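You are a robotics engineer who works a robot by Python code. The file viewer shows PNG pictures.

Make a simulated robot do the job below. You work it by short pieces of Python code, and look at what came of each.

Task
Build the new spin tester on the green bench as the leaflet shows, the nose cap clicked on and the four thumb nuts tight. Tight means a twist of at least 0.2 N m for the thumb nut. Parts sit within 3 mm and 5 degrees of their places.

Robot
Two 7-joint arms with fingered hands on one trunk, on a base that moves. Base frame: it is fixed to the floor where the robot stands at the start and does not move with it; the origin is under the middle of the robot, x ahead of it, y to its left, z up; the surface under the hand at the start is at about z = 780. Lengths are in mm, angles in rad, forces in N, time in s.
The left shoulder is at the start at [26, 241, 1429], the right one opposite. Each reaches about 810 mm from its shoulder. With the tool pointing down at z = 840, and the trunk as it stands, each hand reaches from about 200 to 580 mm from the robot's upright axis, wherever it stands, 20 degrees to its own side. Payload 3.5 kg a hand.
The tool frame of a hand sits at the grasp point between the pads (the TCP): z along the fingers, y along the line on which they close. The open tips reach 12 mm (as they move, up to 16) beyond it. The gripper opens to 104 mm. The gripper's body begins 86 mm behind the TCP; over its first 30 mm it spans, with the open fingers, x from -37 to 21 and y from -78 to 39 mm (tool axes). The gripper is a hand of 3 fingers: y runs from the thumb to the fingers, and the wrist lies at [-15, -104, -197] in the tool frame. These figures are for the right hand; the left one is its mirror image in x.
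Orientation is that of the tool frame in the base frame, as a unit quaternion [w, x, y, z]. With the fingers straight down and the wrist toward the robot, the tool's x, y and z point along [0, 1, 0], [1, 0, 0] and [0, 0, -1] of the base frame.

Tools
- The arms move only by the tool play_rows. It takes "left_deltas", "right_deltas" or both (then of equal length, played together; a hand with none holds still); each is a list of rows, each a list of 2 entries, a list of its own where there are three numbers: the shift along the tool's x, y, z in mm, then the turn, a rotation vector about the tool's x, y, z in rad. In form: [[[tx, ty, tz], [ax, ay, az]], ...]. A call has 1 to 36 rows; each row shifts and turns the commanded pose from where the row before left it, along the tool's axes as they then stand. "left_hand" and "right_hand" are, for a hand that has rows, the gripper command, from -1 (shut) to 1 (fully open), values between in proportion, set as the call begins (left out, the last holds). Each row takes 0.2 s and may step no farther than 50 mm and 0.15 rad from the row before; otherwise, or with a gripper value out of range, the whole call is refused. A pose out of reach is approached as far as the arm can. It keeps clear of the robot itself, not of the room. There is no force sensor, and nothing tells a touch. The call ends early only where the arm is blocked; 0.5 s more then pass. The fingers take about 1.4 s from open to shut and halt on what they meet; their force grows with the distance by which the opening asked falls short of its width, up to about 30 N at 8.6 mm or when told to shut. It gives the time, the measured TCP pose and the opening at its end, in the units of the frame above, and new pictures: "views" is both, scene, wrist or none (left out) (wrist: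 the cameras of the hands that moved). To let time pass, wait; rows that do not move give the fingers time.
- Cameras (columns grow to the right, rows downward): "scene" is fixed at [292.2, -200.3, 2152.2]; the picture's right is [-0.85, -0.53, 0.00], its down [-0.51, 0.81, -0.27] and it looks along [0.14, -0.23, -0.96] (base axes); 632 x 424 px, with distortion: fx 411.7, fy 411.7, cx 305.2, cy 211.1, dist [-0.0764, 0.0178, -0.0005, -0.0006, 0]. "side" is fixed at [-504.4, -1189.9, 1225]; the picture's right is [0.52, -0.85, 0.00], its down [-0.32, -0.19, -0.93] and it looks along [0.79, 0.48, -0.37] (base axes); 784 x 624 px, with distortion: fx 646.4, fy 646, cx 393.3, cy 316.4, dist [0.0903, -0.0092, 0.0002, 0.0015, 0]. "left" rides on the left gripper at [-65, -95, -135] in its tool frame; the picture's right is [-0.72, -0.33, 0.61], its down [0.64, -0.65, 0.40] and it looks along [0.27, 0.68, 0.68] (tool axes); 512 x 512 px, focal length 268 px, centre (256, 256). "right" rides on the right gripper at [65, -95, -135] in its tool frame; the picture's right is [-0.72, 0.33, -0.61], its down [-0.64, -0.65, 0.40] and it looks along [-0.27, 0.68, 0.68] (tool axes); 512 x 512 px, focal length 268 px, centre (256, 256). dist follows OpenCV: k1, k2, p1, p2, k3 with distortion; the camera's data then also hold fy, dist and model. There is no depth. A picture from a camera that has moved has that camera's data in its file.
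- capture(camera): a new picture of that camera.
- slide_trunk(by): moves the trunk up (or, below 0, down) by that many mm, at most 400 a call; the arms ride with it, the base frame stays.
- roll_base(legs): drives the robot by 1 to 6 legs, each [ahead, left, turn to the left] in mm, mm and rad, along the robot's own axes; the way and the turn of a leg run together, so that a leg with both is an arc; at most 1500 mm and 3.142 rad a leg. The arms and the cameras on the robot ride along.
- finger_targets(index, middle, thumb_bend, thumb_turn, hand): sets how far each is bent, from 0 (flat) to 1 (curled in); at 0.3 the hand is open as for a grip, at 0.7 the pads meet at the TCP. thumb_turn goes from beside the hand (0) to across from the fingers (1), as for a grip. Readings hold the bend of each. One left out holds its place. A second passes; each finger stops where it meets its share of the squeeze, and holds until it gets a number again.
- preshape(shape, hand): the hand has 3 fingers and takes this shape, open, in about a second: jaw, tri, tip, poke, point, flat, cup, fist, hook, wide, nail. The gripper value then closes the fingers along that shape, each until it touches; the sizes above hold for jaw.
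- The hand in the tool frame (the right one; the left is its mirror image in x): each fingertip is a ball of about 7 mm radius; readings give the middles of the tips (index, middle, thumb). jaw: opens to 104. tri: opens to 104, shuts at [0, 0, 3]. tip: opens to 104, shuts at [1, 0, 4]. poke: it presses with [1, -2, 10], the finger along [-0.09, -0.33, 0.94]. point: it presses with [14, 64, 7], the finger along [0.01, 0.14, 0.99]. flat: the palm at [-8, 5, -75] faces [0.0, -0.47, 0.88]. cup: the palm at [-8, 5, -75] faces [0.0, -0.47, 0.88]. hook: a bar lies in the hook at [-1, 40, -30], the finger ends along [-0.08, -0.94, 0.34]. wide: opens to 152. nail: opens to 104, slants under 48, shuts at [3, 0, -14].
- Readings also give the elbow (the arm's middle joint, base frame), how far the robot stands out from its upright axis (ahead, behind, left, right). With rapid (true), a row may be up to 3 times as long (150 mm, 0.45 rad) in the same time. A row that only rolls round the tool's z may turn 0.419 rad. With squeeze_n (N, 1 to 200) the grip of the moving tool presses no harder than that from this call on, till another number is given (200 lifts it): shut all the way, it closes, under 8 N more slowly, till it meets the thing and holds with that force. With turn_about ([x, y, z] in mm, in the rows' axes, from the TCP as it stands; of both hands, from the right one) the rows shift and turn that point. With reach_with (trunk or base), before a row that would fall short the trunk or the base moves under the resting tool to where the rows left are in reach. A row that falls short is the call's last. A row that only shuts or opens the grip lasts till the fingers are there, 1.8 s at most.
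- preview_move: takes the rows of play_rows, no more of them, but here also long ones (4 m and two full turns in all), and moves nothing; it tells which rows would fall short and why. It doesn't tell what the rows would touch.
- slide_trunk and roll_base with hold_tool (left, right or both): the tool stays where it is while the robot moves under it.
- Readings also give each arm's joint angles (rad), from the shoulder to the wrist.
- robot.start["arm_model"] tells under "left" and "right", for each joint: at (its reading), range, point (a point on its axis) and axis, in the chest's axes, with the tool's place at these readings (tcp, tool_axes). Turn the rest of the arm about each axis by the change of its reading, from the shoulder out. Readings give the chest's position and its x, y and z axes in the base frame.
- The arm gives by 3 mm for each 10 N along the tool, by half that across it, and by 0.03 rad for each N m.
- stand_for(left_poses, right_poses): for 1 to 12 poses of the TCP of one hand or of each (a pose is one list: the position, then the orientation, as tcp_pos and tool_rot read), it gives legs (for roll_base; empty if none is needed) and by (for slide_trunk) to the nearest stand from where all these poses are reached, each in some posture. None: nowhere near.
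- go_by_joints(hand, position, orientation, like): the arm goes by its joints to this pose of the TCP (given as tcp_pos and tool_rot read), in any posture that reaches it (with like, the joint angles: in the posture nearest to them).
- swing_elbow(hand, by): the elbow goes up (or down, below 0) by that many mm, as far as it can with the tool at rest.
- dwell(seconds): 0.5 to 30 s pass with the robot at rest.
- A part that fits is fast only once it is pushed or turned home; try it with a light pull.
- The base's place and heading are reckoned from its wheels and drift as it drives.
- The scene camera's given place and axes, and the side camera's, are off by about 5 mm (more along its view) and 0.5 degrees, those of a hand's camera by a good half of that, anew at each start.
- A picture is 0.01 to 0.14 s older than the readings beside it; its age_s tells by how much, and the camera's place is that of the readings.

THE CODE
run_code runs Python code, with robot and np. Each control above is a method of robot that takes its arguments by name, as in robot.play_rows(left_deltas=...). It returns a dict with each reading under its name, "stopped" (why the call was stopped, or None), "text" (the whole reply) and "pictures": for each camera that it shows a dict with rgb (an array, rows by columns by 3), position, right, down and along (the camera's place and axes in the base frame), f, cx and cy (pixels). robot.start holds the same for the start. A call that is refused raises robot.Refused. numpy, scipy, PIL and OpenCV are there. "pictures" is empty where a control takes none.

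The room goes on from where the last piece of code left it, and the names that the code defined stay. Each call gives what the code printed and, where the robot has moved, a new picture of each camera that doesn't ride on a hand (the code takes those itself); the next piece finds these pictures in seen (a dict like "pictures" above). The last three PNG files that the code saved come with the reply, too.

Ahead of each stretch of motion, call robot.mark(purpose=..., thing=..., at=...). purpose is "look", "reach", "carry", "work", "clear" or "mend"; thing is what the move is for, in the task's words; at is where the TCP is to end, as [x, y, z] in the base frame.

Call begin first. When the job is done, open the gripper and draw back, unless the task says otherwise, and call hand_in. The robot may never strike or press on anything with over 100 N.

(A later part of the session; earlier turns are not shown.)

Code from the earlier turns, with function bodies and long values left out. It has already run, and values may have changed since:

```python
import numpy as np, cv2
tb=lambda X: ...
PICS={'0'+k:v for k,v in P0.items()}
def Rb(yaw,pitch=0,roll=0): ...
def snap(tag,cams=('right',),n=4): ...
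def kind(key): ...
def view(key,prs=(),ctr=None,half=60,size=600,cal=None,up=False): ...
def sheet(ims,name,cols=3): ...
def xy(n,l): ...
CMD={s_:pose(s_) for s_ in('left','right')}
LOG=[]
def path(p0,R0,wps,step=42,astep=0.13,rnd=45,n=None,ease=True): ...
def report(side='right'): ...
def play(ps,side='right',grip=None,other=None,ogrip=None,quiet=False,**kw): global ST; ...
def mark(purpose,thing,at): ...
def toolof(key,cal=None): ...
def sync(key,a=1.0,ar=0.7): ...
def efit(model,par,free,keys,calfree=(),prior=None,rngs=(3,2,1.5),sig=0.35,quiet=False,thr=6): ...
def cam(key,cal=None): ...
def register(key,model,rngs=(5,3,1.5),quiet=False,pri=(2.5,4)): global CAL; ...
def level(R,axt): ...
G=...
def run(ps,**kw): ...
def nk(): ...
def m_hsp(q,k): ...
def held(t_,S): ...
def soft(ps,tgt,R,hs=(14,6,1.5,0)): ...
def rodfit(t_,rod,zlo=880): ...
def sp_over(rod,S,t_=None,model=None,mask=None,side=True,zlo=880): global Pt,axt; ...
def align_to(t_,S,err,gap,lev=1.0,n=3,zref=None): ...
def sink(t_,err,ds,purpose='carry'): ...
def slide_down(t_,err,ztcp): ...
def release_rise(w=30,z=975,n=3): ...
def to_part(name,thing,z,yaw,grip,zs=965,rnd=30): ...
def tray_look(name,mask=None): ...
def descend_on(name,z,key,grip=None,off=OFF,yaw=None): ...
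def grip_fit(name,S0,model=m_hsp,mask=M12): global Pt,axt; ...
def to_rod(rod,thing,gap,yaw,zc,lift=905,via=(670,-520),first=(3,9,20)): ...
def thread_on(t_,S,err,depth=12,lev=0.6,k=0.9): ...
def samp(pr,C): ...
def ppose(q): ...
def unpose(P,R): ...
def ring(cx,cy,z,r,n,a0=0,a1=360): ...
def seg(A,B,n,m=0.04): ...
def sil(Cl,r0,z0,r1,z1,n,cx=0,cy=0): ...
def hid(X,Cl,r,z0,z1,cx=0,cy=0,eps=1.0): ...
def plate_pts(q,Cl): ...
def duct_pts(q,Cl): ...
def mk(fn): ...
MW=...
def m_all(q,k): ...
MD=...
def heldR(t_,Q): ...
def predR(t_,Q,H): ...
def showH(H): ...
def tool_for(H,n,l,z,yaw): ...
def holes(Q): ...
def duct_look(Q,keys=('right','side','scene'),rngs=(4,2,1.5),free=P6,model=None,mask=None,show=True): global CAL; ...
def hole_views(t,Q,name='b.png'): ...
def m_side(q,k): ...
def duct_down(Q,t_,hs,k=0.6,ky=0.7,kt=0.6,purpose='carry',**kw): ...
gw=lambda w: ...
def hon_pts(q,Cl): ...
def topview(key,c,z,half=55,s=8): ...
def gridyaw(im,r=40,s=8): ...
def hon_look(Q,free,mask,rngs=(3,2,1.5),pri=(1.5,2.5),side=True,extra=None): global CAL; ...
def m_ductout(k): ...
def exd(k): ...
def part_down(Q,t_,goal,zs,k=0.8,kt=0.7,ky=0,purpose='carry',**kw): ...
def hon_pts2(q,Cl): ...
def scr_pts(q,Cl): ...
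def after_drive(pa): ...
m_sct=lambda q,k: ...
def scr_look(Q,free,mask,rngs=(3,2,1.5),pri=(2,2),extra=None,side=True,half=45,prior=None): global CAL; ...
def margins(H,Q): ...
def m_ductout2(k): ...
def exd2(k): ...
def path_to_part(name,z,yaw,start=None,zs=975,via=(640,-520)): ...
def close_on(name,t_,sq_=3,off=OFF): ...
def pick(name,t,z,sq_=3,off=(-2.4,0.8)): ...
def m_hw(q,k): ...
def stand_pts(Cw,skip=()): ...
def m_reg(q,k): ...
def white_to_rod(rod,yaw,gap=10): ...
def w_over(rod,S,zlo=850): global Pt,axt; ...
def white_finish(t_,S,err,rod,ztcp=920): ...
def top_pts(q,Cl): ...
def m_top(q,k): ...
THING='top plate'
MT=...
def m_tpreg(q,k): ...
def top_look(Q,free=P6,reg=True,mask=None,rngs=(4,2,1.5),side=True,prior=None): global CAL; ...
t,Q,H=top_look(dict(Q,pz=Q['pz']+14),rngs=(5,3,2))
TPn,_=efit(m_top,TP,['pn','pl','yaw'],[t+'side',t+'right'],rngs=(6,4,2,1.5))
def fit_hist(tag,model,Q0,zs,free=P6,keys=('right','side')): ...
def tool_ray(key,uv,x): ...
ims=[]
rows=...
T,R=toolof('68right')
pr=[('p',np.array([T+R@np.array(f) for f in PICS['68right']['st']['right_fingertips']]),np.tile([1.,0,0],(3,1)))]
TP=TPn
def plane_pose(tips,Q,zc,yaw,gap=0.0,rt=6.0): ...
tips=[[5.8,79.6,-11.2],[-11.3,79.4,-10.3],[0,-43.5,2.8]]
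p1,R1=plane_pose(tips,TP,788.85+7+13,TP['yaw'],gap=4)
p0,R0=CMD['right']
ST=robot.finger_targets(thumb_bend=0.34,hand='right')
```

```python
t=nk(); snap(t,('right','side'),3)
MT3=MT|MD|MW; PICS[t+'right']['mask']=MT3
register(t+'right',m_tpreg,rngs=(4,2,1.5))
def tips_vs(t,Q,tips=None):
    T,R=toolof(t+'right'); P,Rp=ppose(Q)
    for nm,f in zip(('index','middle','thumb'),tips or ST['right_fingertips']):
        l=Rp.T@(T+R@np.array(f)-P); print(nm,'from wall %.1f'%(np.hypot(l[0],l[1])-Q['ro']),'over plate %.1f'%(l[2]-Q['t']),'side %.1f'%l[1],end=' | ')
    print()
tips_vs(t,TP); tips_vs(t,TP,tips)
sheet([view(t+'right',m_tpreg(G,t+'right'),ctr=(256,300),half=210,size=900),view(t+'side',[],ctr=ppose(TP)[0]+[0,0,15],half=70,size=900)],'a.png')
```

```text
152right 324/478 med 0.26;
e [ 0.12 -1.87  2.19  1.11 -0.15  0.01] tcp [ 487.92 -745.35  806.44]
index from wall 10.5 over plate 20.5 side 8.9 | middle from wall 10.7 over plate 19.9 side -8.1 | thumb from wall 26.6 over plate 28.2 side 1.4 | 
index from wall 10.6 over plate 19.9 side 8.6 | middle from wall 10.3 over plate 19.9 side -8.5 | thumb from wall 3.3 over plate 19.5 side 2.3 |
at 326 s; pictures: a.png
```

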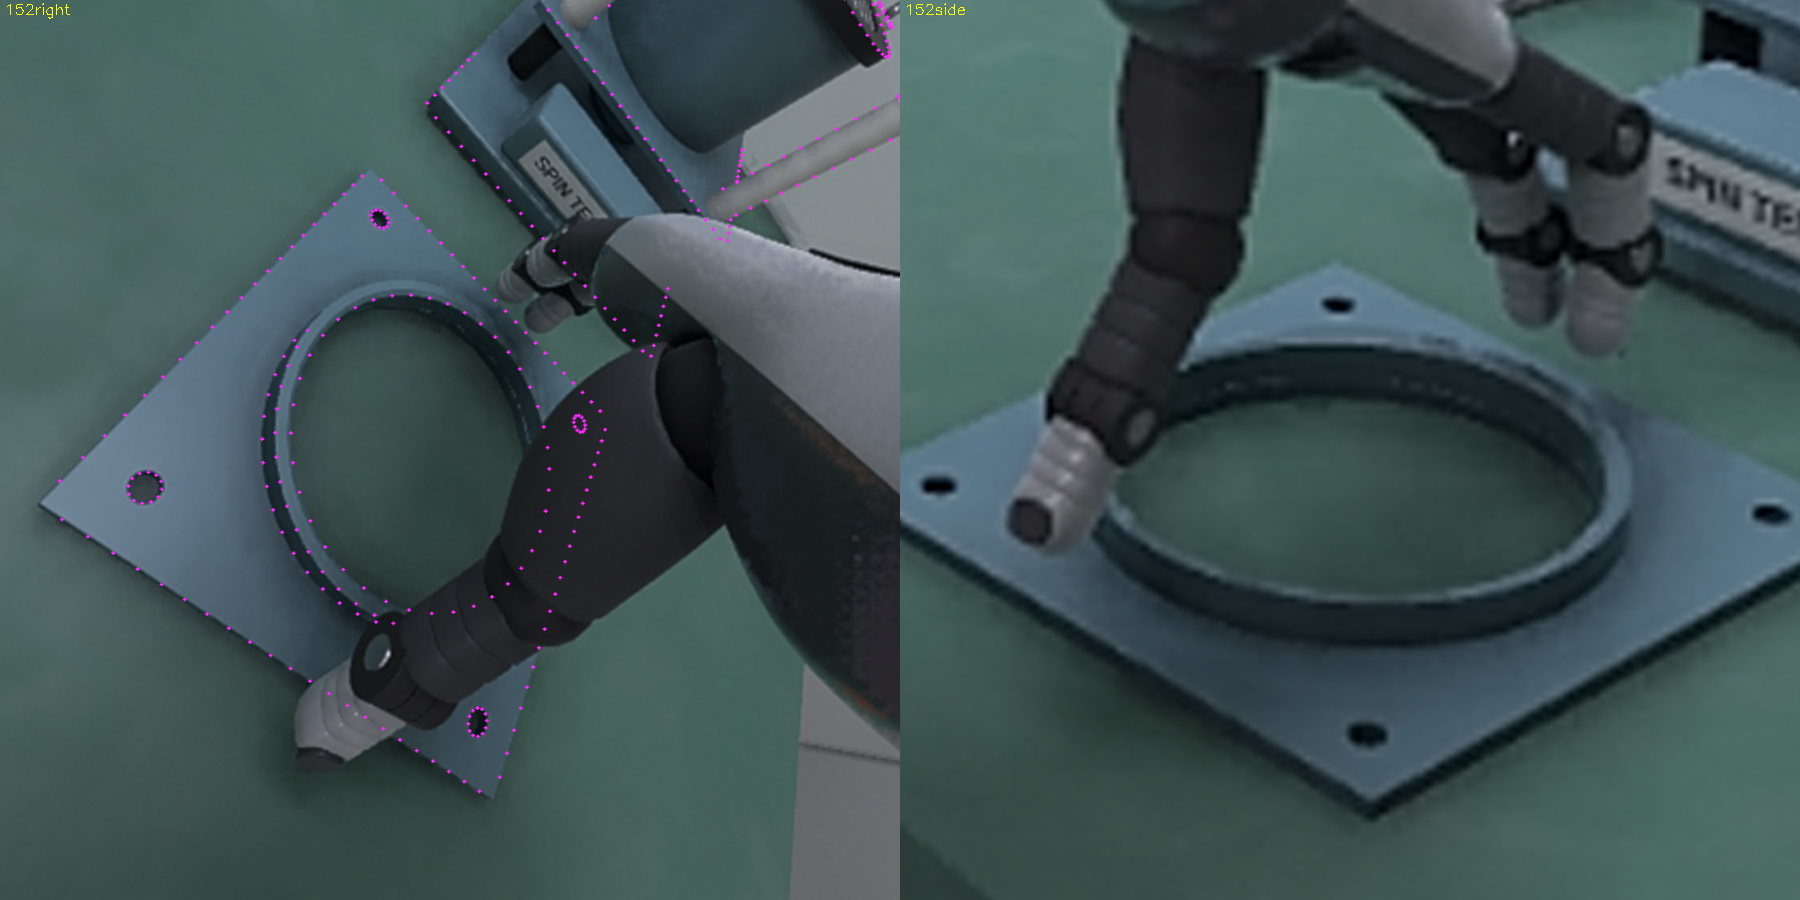

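```python
sync(t+'right',1,1); p0,R0=CMD['right']
tips=[[6.0,79.5,-11.5],[-11.1,79.6,-10.3],[0,-43.5,2.8]]
p1,R1=plane_pose(tips,TP,788.85+7.6,TP['yaw'],gap=2.0)
h=p0[2]-p1[2]; d=np.r_[(p0-p1)[:2],0]
mark('reach',THING,p1)
play([(p1+[0,0,h*f]+d*g,R1) for f,g in((0.75,0.7),(0.45,0.4),(0.2,0.2),(0.06,0.1),(0,0.1))]); print(ST['right_fingertips'],ST['right_bend'])
t=nk(); snap(t,('right','side'),3); PICS[t+'right']['mask']=MT3
register(t+'right',m_tpreg,rngs=(4,2,1.5)); tips_vs(t,TP); tips_vs(t,TP,tips)
sheet([view(t+'right',m_tpreg(G,t+'right'),ctr=(256,300),half=210,size=900),view(t+'side',[],ctr=ppose(TP)[0]+[0,0,15],half=70,size=900)],'a.png')
```

```text
right t=327.8 at [ 485.18 -746.81  790.4 ] yaw 4.5 meas-cmd [-0.55 -0.1  -3.96] rot [-0.96 -3.19 -0.98] w=126.2 q=[-0.82, 0.246, 0.311, 1.534, 0.251, -0.3, 0.295] chest z 1421.2 stopped=None
[[6.1, 79.4, -11.8], [-10.9, 79.8, -10.3], [-8.7, -60.2, -0.1]] [0.17, 0.18, 0.13, 1.0]

    153right 296/478 med 0.20;
e [ 0.2  -1.5  -0.36  2.5   0.66  0.14] tcp [ 485.64 -747.79  794.65]
index from wall 7.8 over plate 8.2 side 6.7 | middle from wall 8.5 over plate 7.9 side -10.4 | thumb from wall 22.4 over plate 13.2 side -8.3 | 
index from wall 7.8 over plate 7.9 side 6.6 | middle from wall 8.4 over plate 7.9 side -10.6 | thumb from wall 5.7 over plate 7.9 side 0.1 |
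at 328 s; pictures: scene, side, a.png
```

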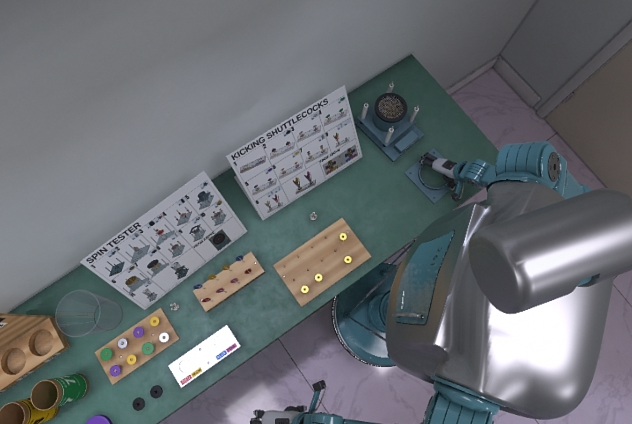

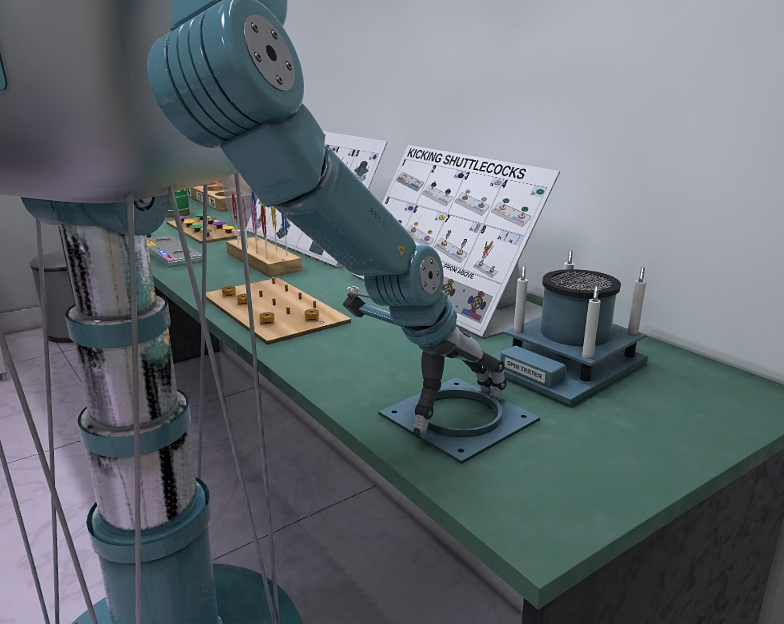

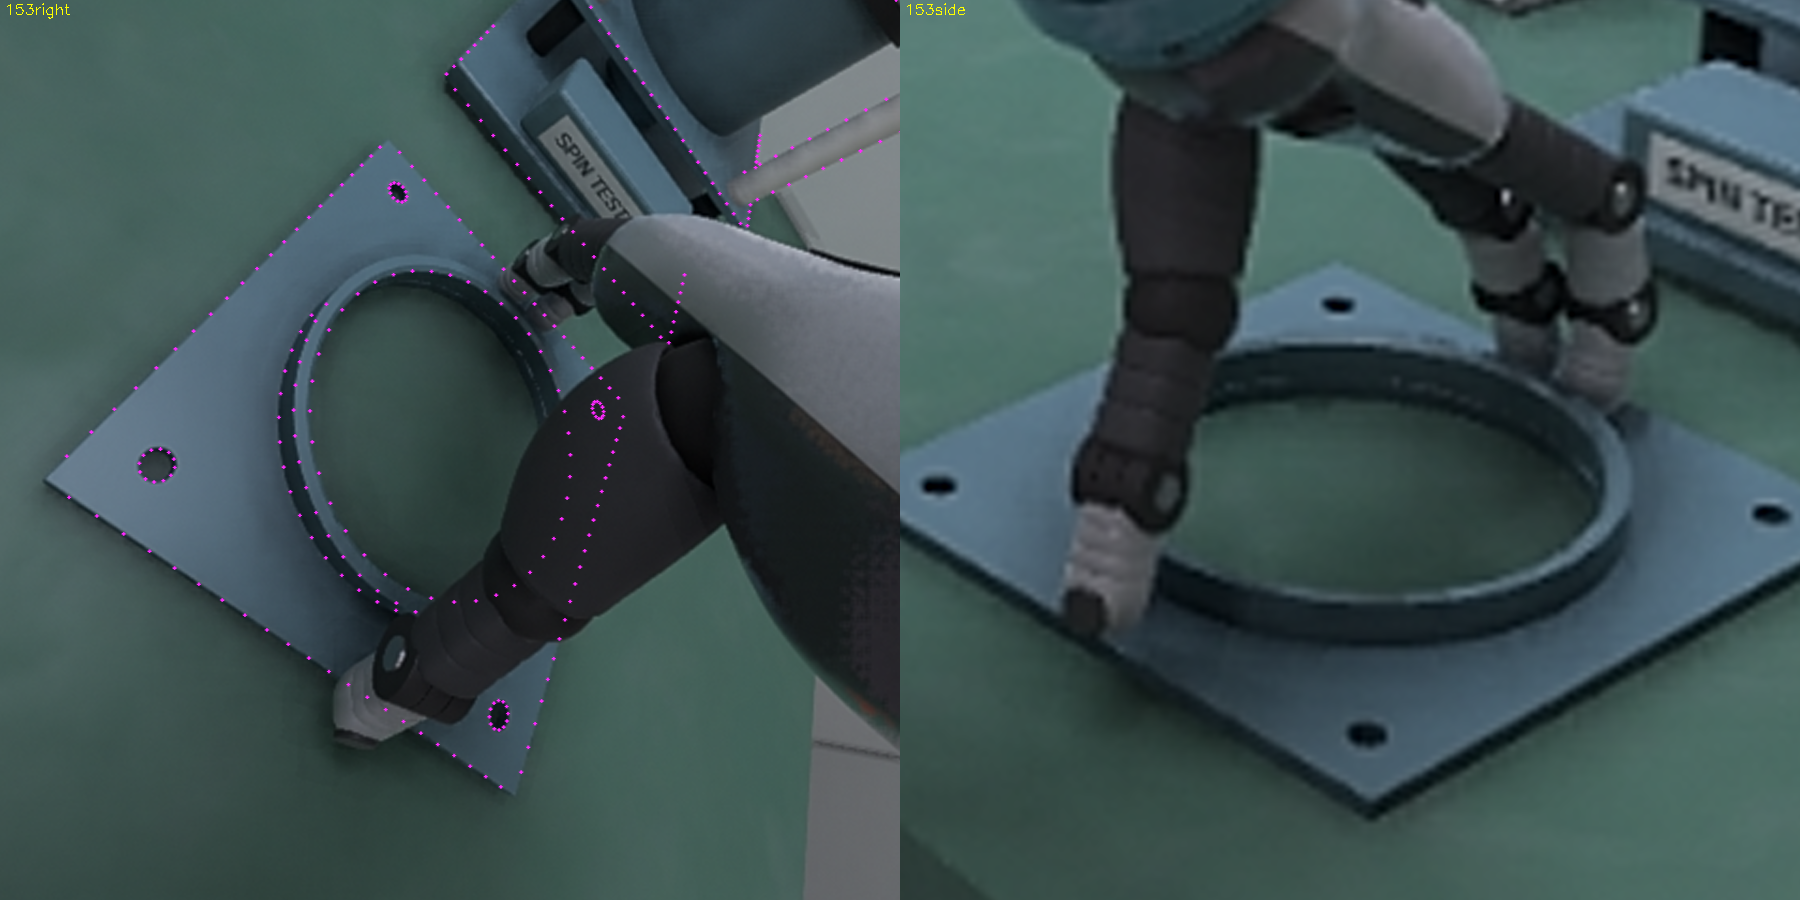

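```python
ST=robot.finger_targets(thumb_bend=0.36,thumb_turn=1.0,hand='right'); report('right'); print(ST['right_fingertips'],ST['right_bend']); tips_vs(t,TP)
```

```text
right t=329.2 at [ 484.95 -747.02  790.3 ] yaw 4.5 meas-cmd [-0.79 -0.3  -4.06] rot [ 0.08 -1.49 -1.1 ] w=127.4 q=[-0.82, 0.246, 0.311, 1.534, 0.251, -0.3, 0.295] chest z 1421.2 stopped=None
[[6.1, 79.4, -11.8], [-10.9, 79.8, -10.3], [-6.0, -61.9, 0.1]] [0.17, 0.18, 0.14, 1.0]
index from wall 7.8 over plate 8.2 side 6.7 | middle from wall 8.5 over plate 7.9 side -10.4 | thumb from wall 23.9 over plate 13.0 side -5.6 |
at 329 s; pictures: scene, side
```

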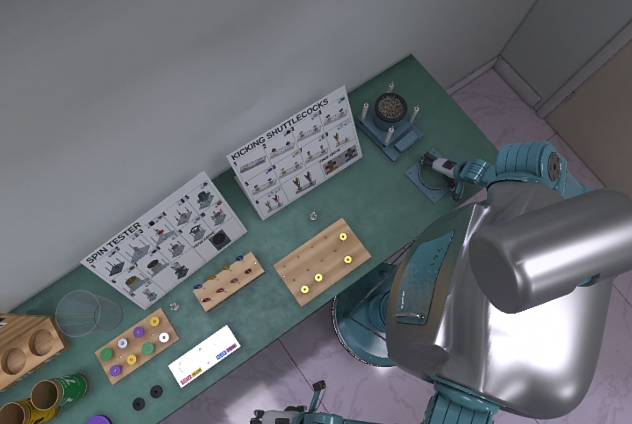

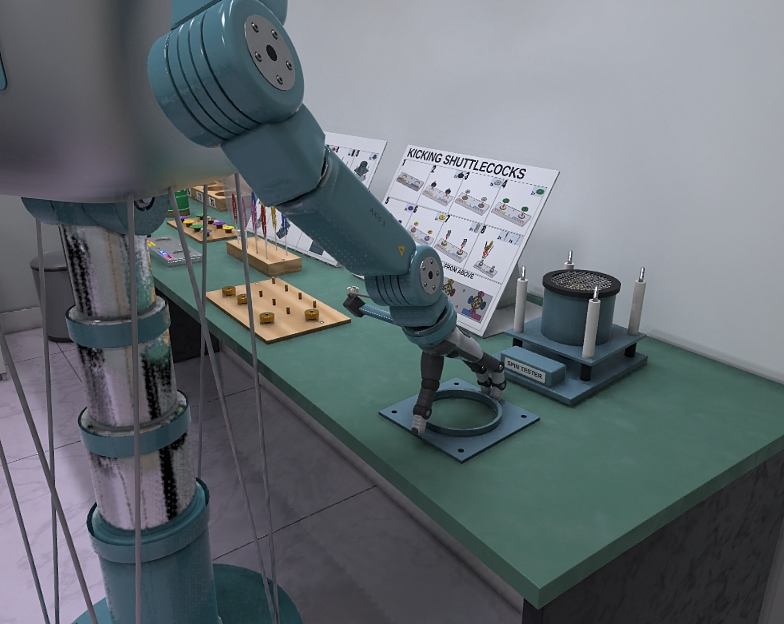

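```python
print(ST['text'])
t=nk(); snap(t,('right','side'),2); PICS[t+'right']['mask']=MT3
register(t+'right',m_tpreg,rngs=(4,2,1.5))
sheet([view(t+'right',[],ctr=(256,300),half=210,size=900),view(t+'side',[],ctr=ppose(TP)[0]+[0,0,15],half=70,size=900)],'a.png')
```

```text
clock: 329.2
left_tcp_pos: [241.5, 4.6, 1027.7]
left_tool_rot: [0.002, 0.426, 0.905, 0.001]
left_width: 103.4
left_shape: jaw
left_bend: [0.3, 0.3, 0.3, 0.97]
left_fingertips: [[-6.4, 58.4, 3.7], [12.2, 59.5, 3.3], [-0.6, -58.6, 1.9]]
left_joint angles: [-0.384, 0.202, 0.4, 2.307, 0.141, -1.36, 0.337]
left_elbow: [-98.2, -145.9, 1138.8]
right_tcp_pos: [159.1, -876.3, 790.3]
right_tool_rot: [-0.024, 0.807, 0.587, -0.061]
right_width: 127.4
right_shape: fingers
right_bend: [0.17, 0.18, 0.14, 1.0]
right_fingertips: [[6.1, 79.4, -11.8], [-10.9, 79.8, -10.3], [-6.0, -61.9, 0.1]]
right_joint angles: [-0.82, 0.246, 0.311, 1.534, 0.251, -0.3, 0.295]
right_elbow: [-98.2, -788.6, 1209.9]
trunk travel left (down, up): [-515.0, 239.0]
robot x, y, heading: [18.4, -442.4, 0.173]
stands out: [362.0, 240.0, 458.0, 513.0]
chest position: [24.1, -442.6, 1421.2]
chest axes: [[0.985, 0.1717, -0.019], [-0.1718, 0.9851, 0.0], [0.0187, 0.0033, 0.9998]]

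    154right 294/478 med 0.20;
e [ 0.48 -1.39 -0.45  2.11  1.85 -0.23] tcp [ 485.37 -748.03  794.59]
at 329 s; pictures: a.png
```

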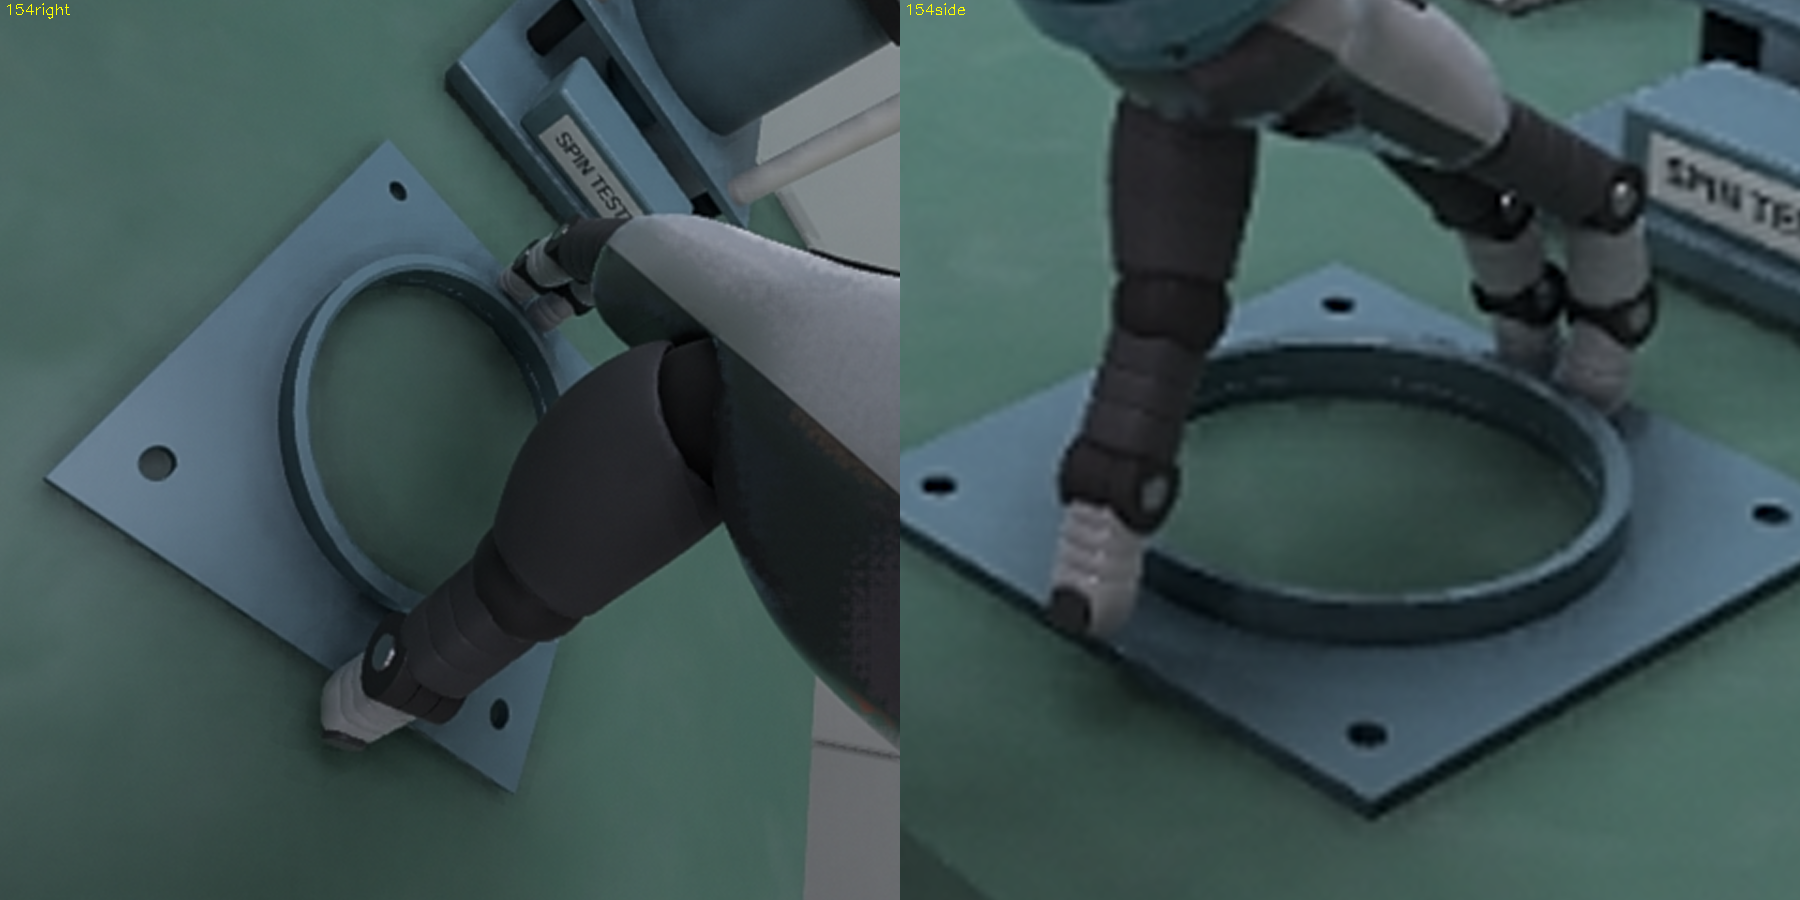

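```python
ST=robot.finger_targets(thumb_bend=0.52,hand='right'); report('right'); print(ST['right_fingertips'],ST['right_bend']); tips_vs(t,TP)
```

```text
right t=330.5 at [ 484.95 -747.02  790.3 ] yaw 4.5 meas-cmd [-0.79 -0.3  -4.06] rot [ 0.08 -1.49 -1.1 ] w=123.9 q=[-0.82, 0.246, 0.311, 1.534, 0.251, -0.3, 0.295] chest z 1421.2 stopped=None
[[6.1, 79.4, -11.8], [-10.9, 79.8, -10.3], [-3.0, -58.8, 1.6]] [0.17, 0.18, 0.33, 1.0]
index from wall 7.5 over plate 8.1 side 6.5 | middle from wall 8.3 over plate 7.7 side -10.6 | thumb from wall 21.1 over plate 11.0 side -2.9 |
at 331 s; pictures: scene, side
```

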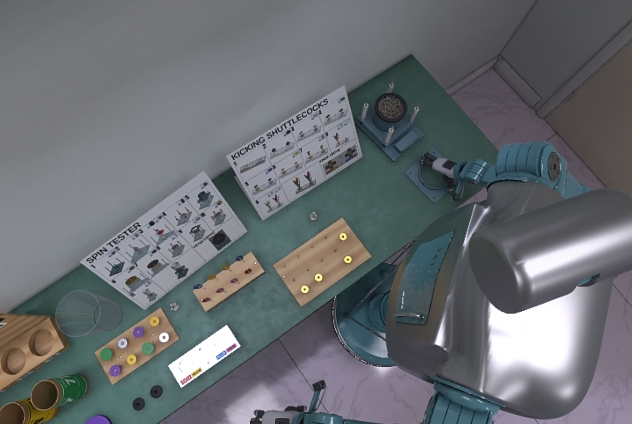

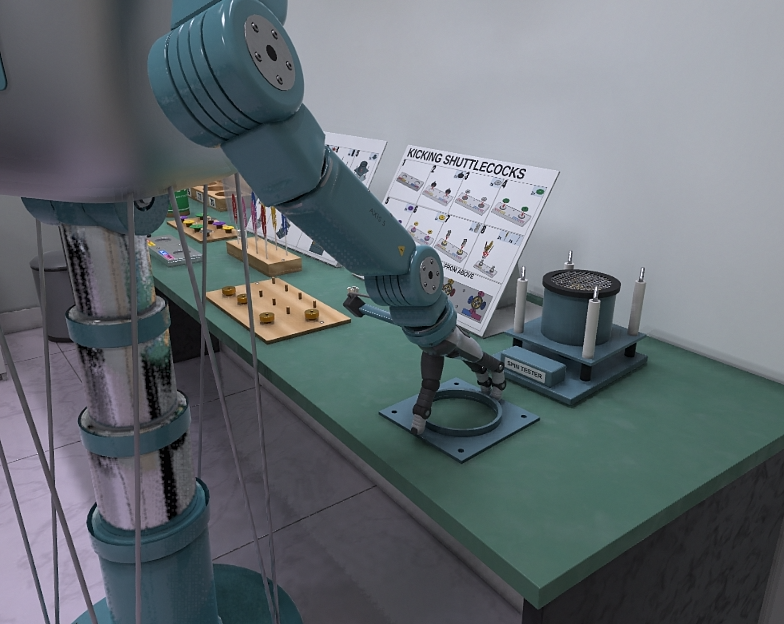

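```python
ST=robot.dwell(seconds=1.5); report('right'); print(ST['right_fingertips'],ST['right_bend']); tips_vs(t,TP)
```

```text
right t=332.0 at [ 484.95 -747.02  790.3 ] yaw 4.5 meas-cmd [-0.79 -0.3  -4.06] rot [ 0.08 -1.49 -1.1 ] w=124.2 q=[-0.82, 0.246, 0.311, 1.534, 0.251, -0.3, 0.295] chest z 1421.2 stopped=None
[[6.1, 79.4, -11.8], [-10.9, 79.8, -10.3], [0.3, -58.9, 0.6]] [0.17, 0.18, 0.33, 1.0]
index from wall 7.5 over plate 8.1 side 6.5 | middle from wall 8.3 over plate 7.7 side -10.6 | thumb from wall 21.1 over plate 11.7 side 0.4 |
at 332 s; pictures: scene, side
```

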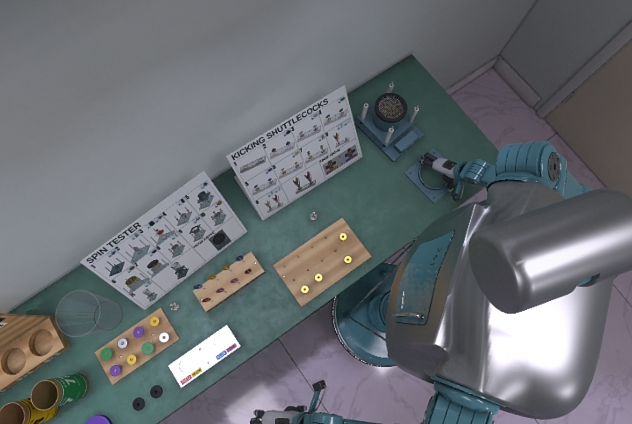

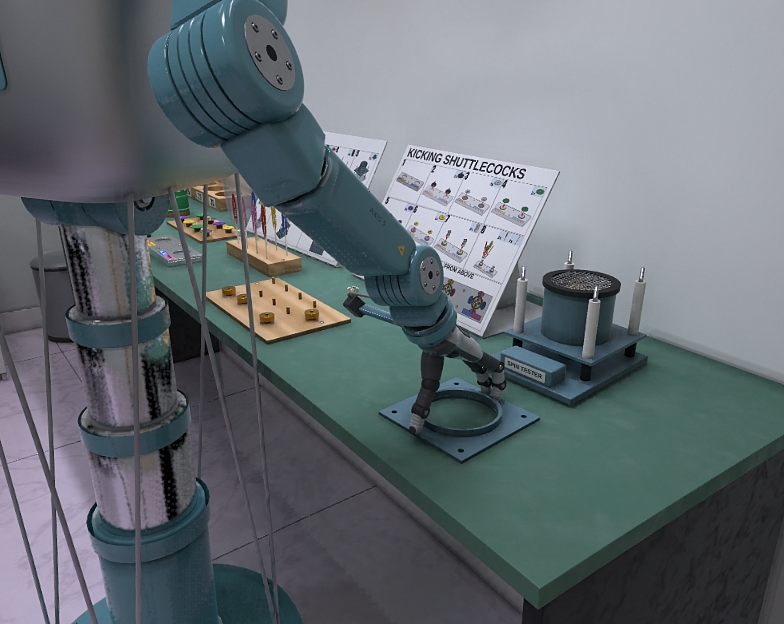

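```python
ST=robot.finger_targets(thumb_bend=0.66,hand='right'); report('right'); print(ST['right_fingertips'],ST['right_bend']); tips_vs(t,TP)
```

```text
right t=333.4 at [ 484.8  -747.19  790.8 ] yaw 4.5 meas-cmd [-0.93 -0.47 -3.56] rot [ 0.08 -1.49 -1.1 ] w=112.9 q=[-0.82, 0.248, 0.311, 1.538, 0.251, -0.304, 0.295] chest z 1421.2 stopped=None
[[6.1, 79.4, -11.8], [-10.9, 79.8, -10.3], [-0.5, -47.7, 5.5]] [0.17, 0.18, 0.33, 1.0]
index from wall 7.5 over plate 8.1 side 6.5 | middle from wall 8.3 over plate 7.7 side -10.6 | thumb from wall 10.5 over plate 5.7 side -0.8 |
at 333 s; pictures: scene, side
```

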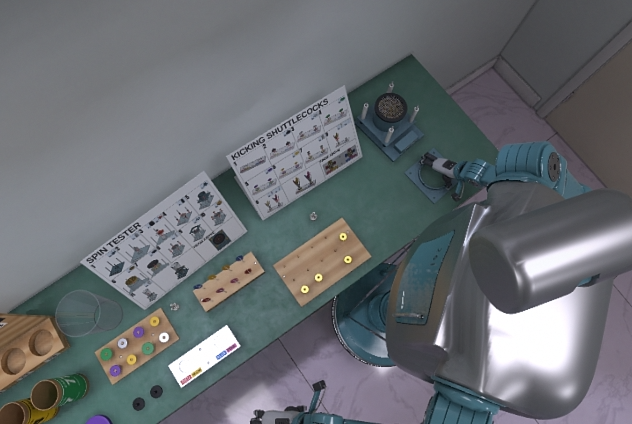

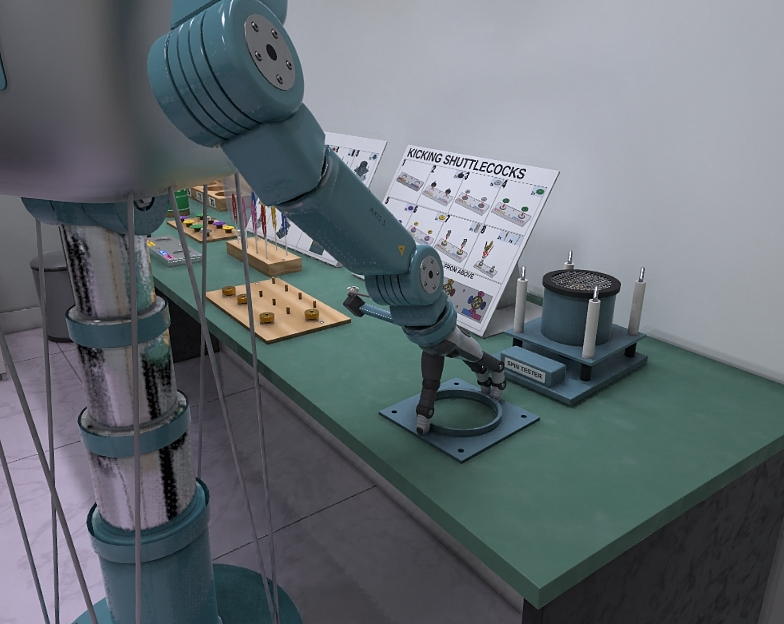

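```python
t=nk(); snap(t,('right','side'),3); PICS[t+'right']['mask']=MT3
register(t+'right',m_tpreg,rngs=(4,2,1.5)); tips_vs(t,TP)
T,R=toolof(t+'right'); pr=[('p',np.array([T+R@np.array(f) for f in ST['right_fingertips']]),np.tile([1.,0,0],(3,1)))]
sheet([view(t+'right',pr,ctr=(256,300),half=210,size=900),view(t+'side',pr,ctr=ppose(TP)[0]+[0,0,15],half=70,size=900)],'a.png')
```

```text
155right 294/477 med 0.23;
e [ 0.77 -1.91 -0.    2.03  1.42  1.73] tcp [ 485.24 -748.11  795.1 ]
index from wall 7.3 over plate 8.4 side 6.4 | middle from wall 8.2 over plate 8.1 side -10.7 | thumb from wall 10.6 over plate 6.3 side -0.8 |
at 333 s; pictures: a.png
```

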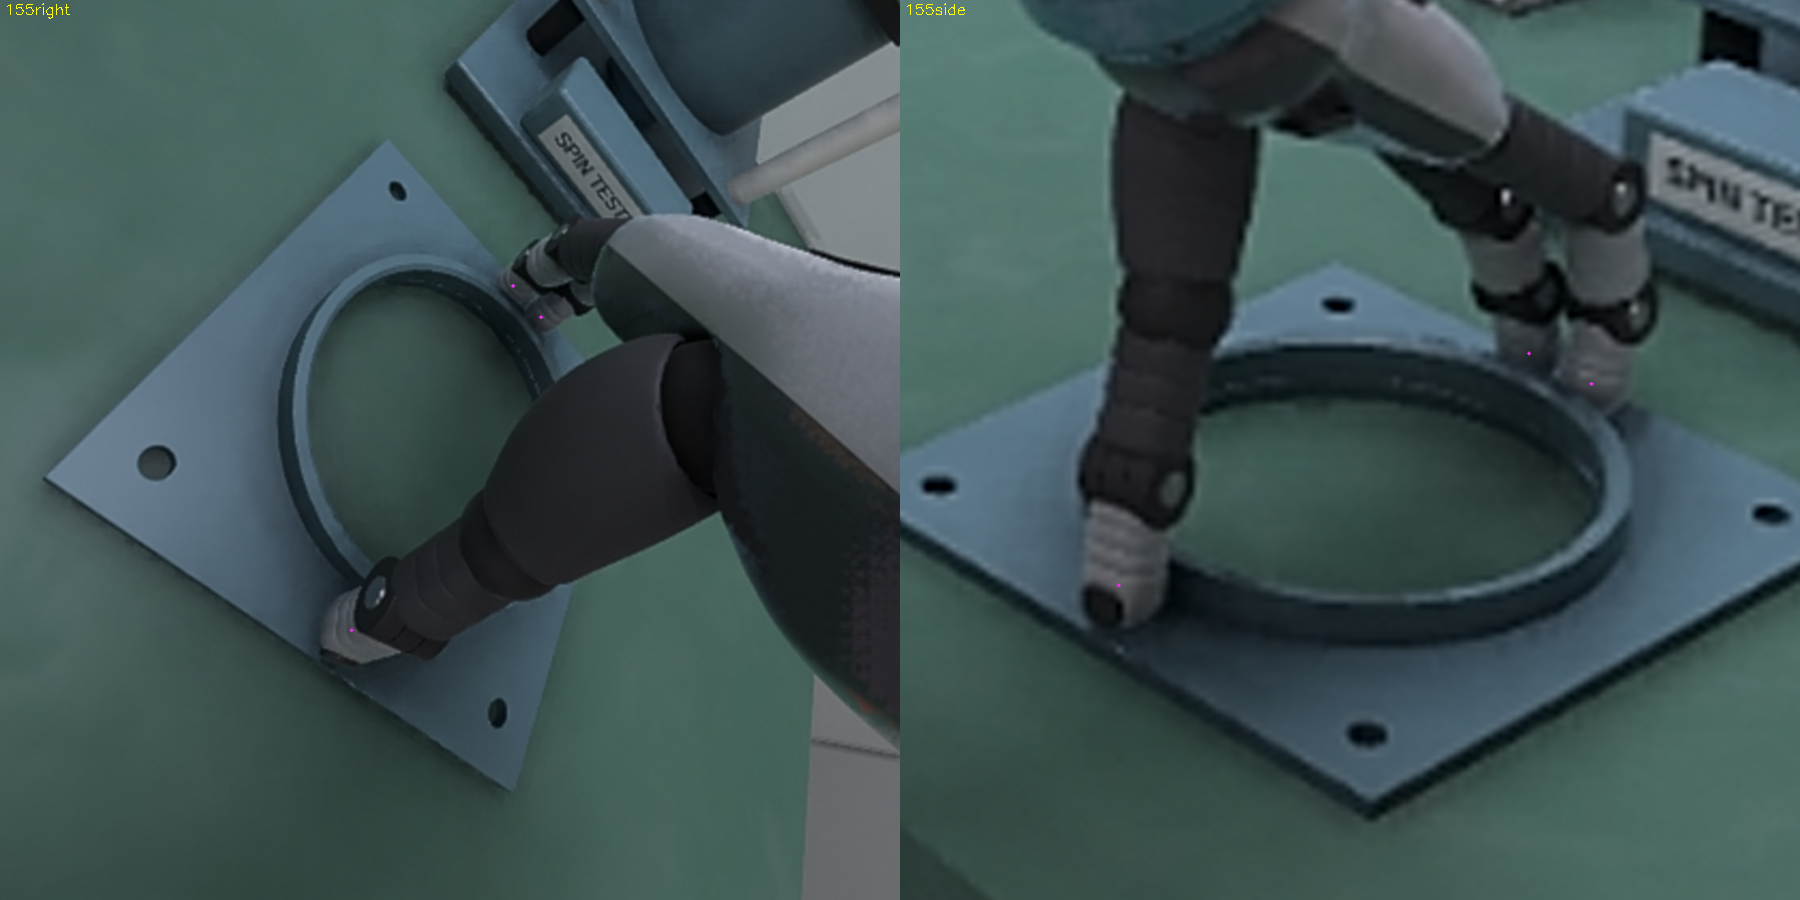

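```python
tip=np.array(ST['right_fingertips'][2]); j=tool_ray('155right',(46+375*420/900,90+592*420/900),9.0); v=tip-j
print(j,np.hypot(v[1],v[2]),np.degrees(np.arctan2(v[1],v[2])))
print(ST['text'])
```

```text
[  9.   -46.3  -18.01] 23.546800111460605 -3.3982303617973937
clock: 333.4
left_tcp_pos: [241.4, 4.6, 1027.6]
left_tool_rot: [0.002, 0.426, 0.905, 0.001]
left_width: 103.4
left_shape: jaw
left_bend: [0.3, 0.3, 0.3, 0.97]
left_fingertips: [[-6.4, 58.4, 3.7], [12.2, 59.5, 3.3], [-0.6, -58.6, 1.9]]
left_joint angles: [-0.384, 0.202, 0.4, 2.307, 0.141, -1.36, 0.337]
left_elbow: [-98.2, -145.9, 1138.8]
right_tcp_pos: [158.9, -876.4, 790.8]
right_tool_rot: [-0.024, 0.807, 0.587, -0.061]
right_width: 112.9
right_shape: fingers
right_bend: [0.17, 0.18, 0.33, 1.0]
right_fingertips: [[6.1, 79.4, -11.8], [-10.9, 79.8, -10.3], [-0.5, -47.7, 5.5]]
right_joint angles: [-0.82, 0.248, 0.311, 1.538, 0.251, -0.304, 0.295]
right_elbow: [-96.1, -791.6, 1204.5]
trunk travel left (down, up): [-515.0, 239.0]
robot x, y, heading: [18.4, -442.4, 0.173]
stands out: [362.0, 240.0, 458.0, 513.0]
chest position: [24.0, -442.5, 1421.2]
chest axes: [[0.985, 0.1717, -0.0189], [-0.1717, 0.9851, -0.0001], [0.0186, 0.0033, 0.9998]]
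at 333 s; pictures: none, as the robot has not moved
```

```python
TP,_=efit(m_top,TP,['pn','pl','yaw'],[t+'side',t+'right'],rngs=(2,1.5))
sync(t+'right',1,1); p0,R0=CMD['right']
tips=[[6.0,60.3,2.2],[-11.0,60.3,3.2],[0.2,-61.5,1.4]]
p1,R1=plane_pose(tips,TP,788.85+7.9,TP['yaw'],gap=0.0); print(tb(p1),tb(R1[:,2])*1000)
mark('mend',THING,p1+[0,0,3])
run([(p0+[0,0,1.5],R0),(p0+[0,0,4],R0)]+path(p0+[0,0,4],R0,[(p1+[0,0,3],R1)],n=5),grip=gw(140),squeeze_n=12); print(ST['right_fingertips'],ST['right_shape'])
t=nk(); snap(t,('right','side'),3); PICS[t+'right']['mask']=MT3
register(t+'right',m_tpreg,rngs=(4,2,1.5)); tips_vs(t,TP); tips_vs(t,TP,tips)
sheet([view(t+'right',m_tpreg(G,t+'right'),ctr=(256,300),half=210,size=900),view(t+'side',m_top(TP,t+'side'),ctr=ppose(TP)[0]+[0,0,15],half=70,size=900)],'a.png')
```

```text
pn=503.05(0.06)  pl=-746.63(0.06)  yaw=4.85(0.05)
    155side 227/236 med 0.39;    155right 114/208 med 0.24;
[ 503.31 -745.33  798.73] [  14.29  -57.72 -998.23]
right t=335.3 at [ 503.56 -744.11  798.7 ] yaw 4.4 meas-cmd [ 0.25  1.22 -3.03] rot [ 3.15 -6.63 -8.12] w=140.5 q=[-0.812, 0.211, 0.339, 1.508, 0.232, -0.154, 0.286] chest z 1421.2 stopped=None
[[6.7, 77.2, -9.1], [-10.8, 76.7, -8.0], [0.0, -79.0, -9.0]] wide

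    156right 283/478 med 0.34;
e [-0.2  -1.36  1.86  2.07 -2.49  1.66] tcp [ 503.41 -744.88  800.64]
index from wall 22.7 over plate 21.8 side 8.5 | middle from wall 22.2 over plate 21.8 side -9.1 | thumb from wall 23.4 over plate 19.4 side 2.7 | 
index from wall 6.0 over plate 10.3 side 7.2 | middle from wall 6.3 over plate 10.3 side -9.8 | thumb from wall 5.7 over plate 9.3 side 2.2 |
at 335 s; pictures: scene, side, a.png
```

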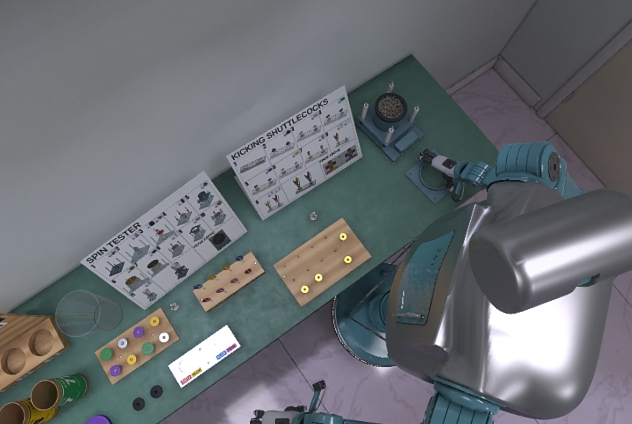

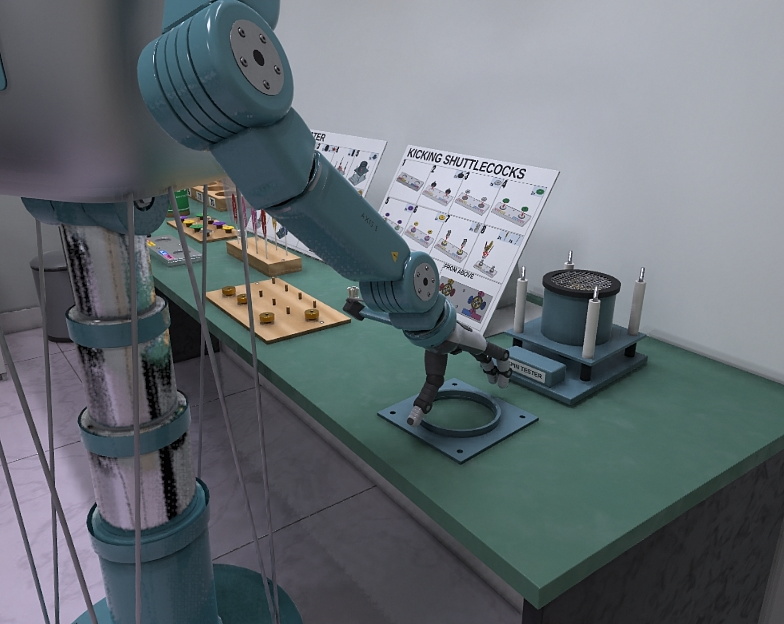

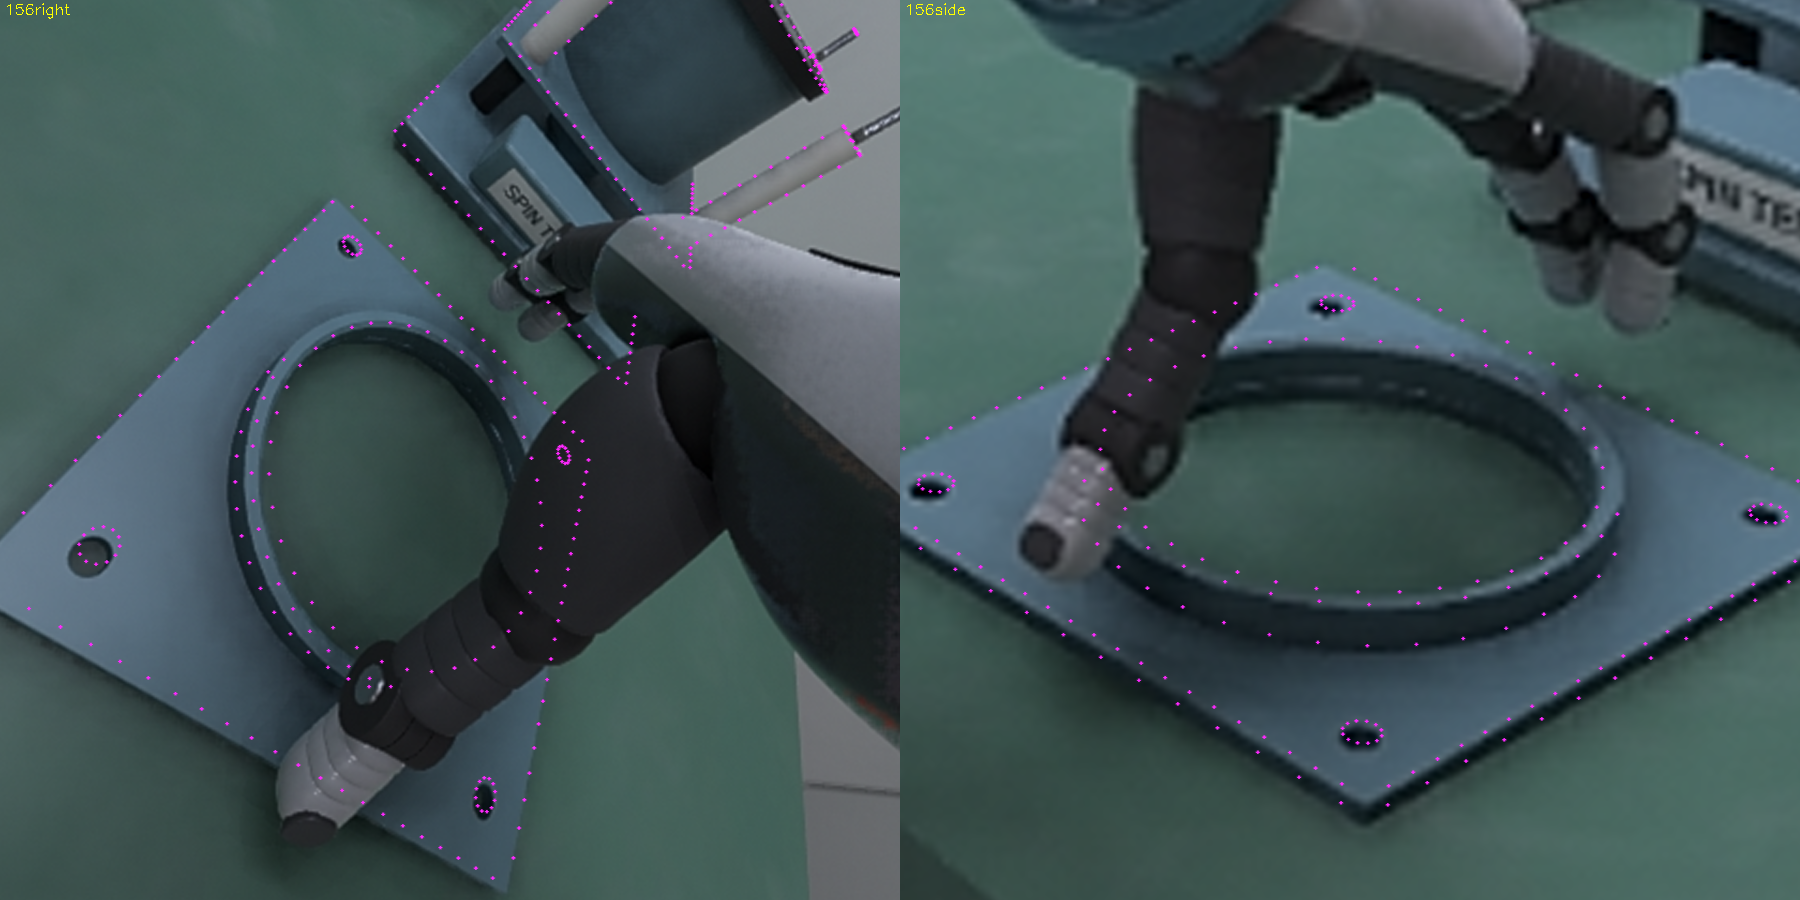

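```python
TP,_=efit(m_top,TP,['pn','pl','yaw'],[t+'side'],rngs=(4,2,1.5))
mm=lambda q,k:m_top(q,k)+(m_reg(G,k) if kind(k)=='right' else [])
TP,CAL=efit(mm,TP,['pn','pl','yaw'],[t+'side',t+'right'],calfree=['e_'+t+'right'],rngs=(4,2,1.5,1))
print(CAL['e_'+t+'right'],tb(toolof(t+'right')[0])); tips_vs(t,TP); tips_vs(t,TP,tips)
sheet([view(t+'right',m_tpreg(G,t+'right'),ctr=(256,300),half=210,size=900),view(t+'side',m_top(TP,t+'side'),ctr=ppose(TP)[0]+[0,0,15],half=70,size=900)],'a.png')
```

```text
pn=500.32(0.12)  pl=-747.71(0.11)  yaw=5.52(0.11)
    156side 225/236 med 0.13;
pn=500.45(0.11)  pl=-747.58(0.10)  yaw=5.62(0.05)
    156side 220/236 med 0.15;    156right 348/478 med 0.22;
[ 1.62 -0.4   1.29  0.27  3.7   3.44] [ 502.94 -745.77  801.29]
index from wall 24.9 over plate 22.2 side 7.6 | middle from wall 24.4 over plate 22.1 side -9.9 | thumb from wall 21.2 over plate 20.3 side 3.2 | 
index from wall 8.1 over plate 10.8 side 6.5 | middle from wall 8.4 over plate 10.7 side -10.5 | thumb from wall 3.6 over plate 10.2 side 2.6 |
at 335 s; pictures: a.png
```

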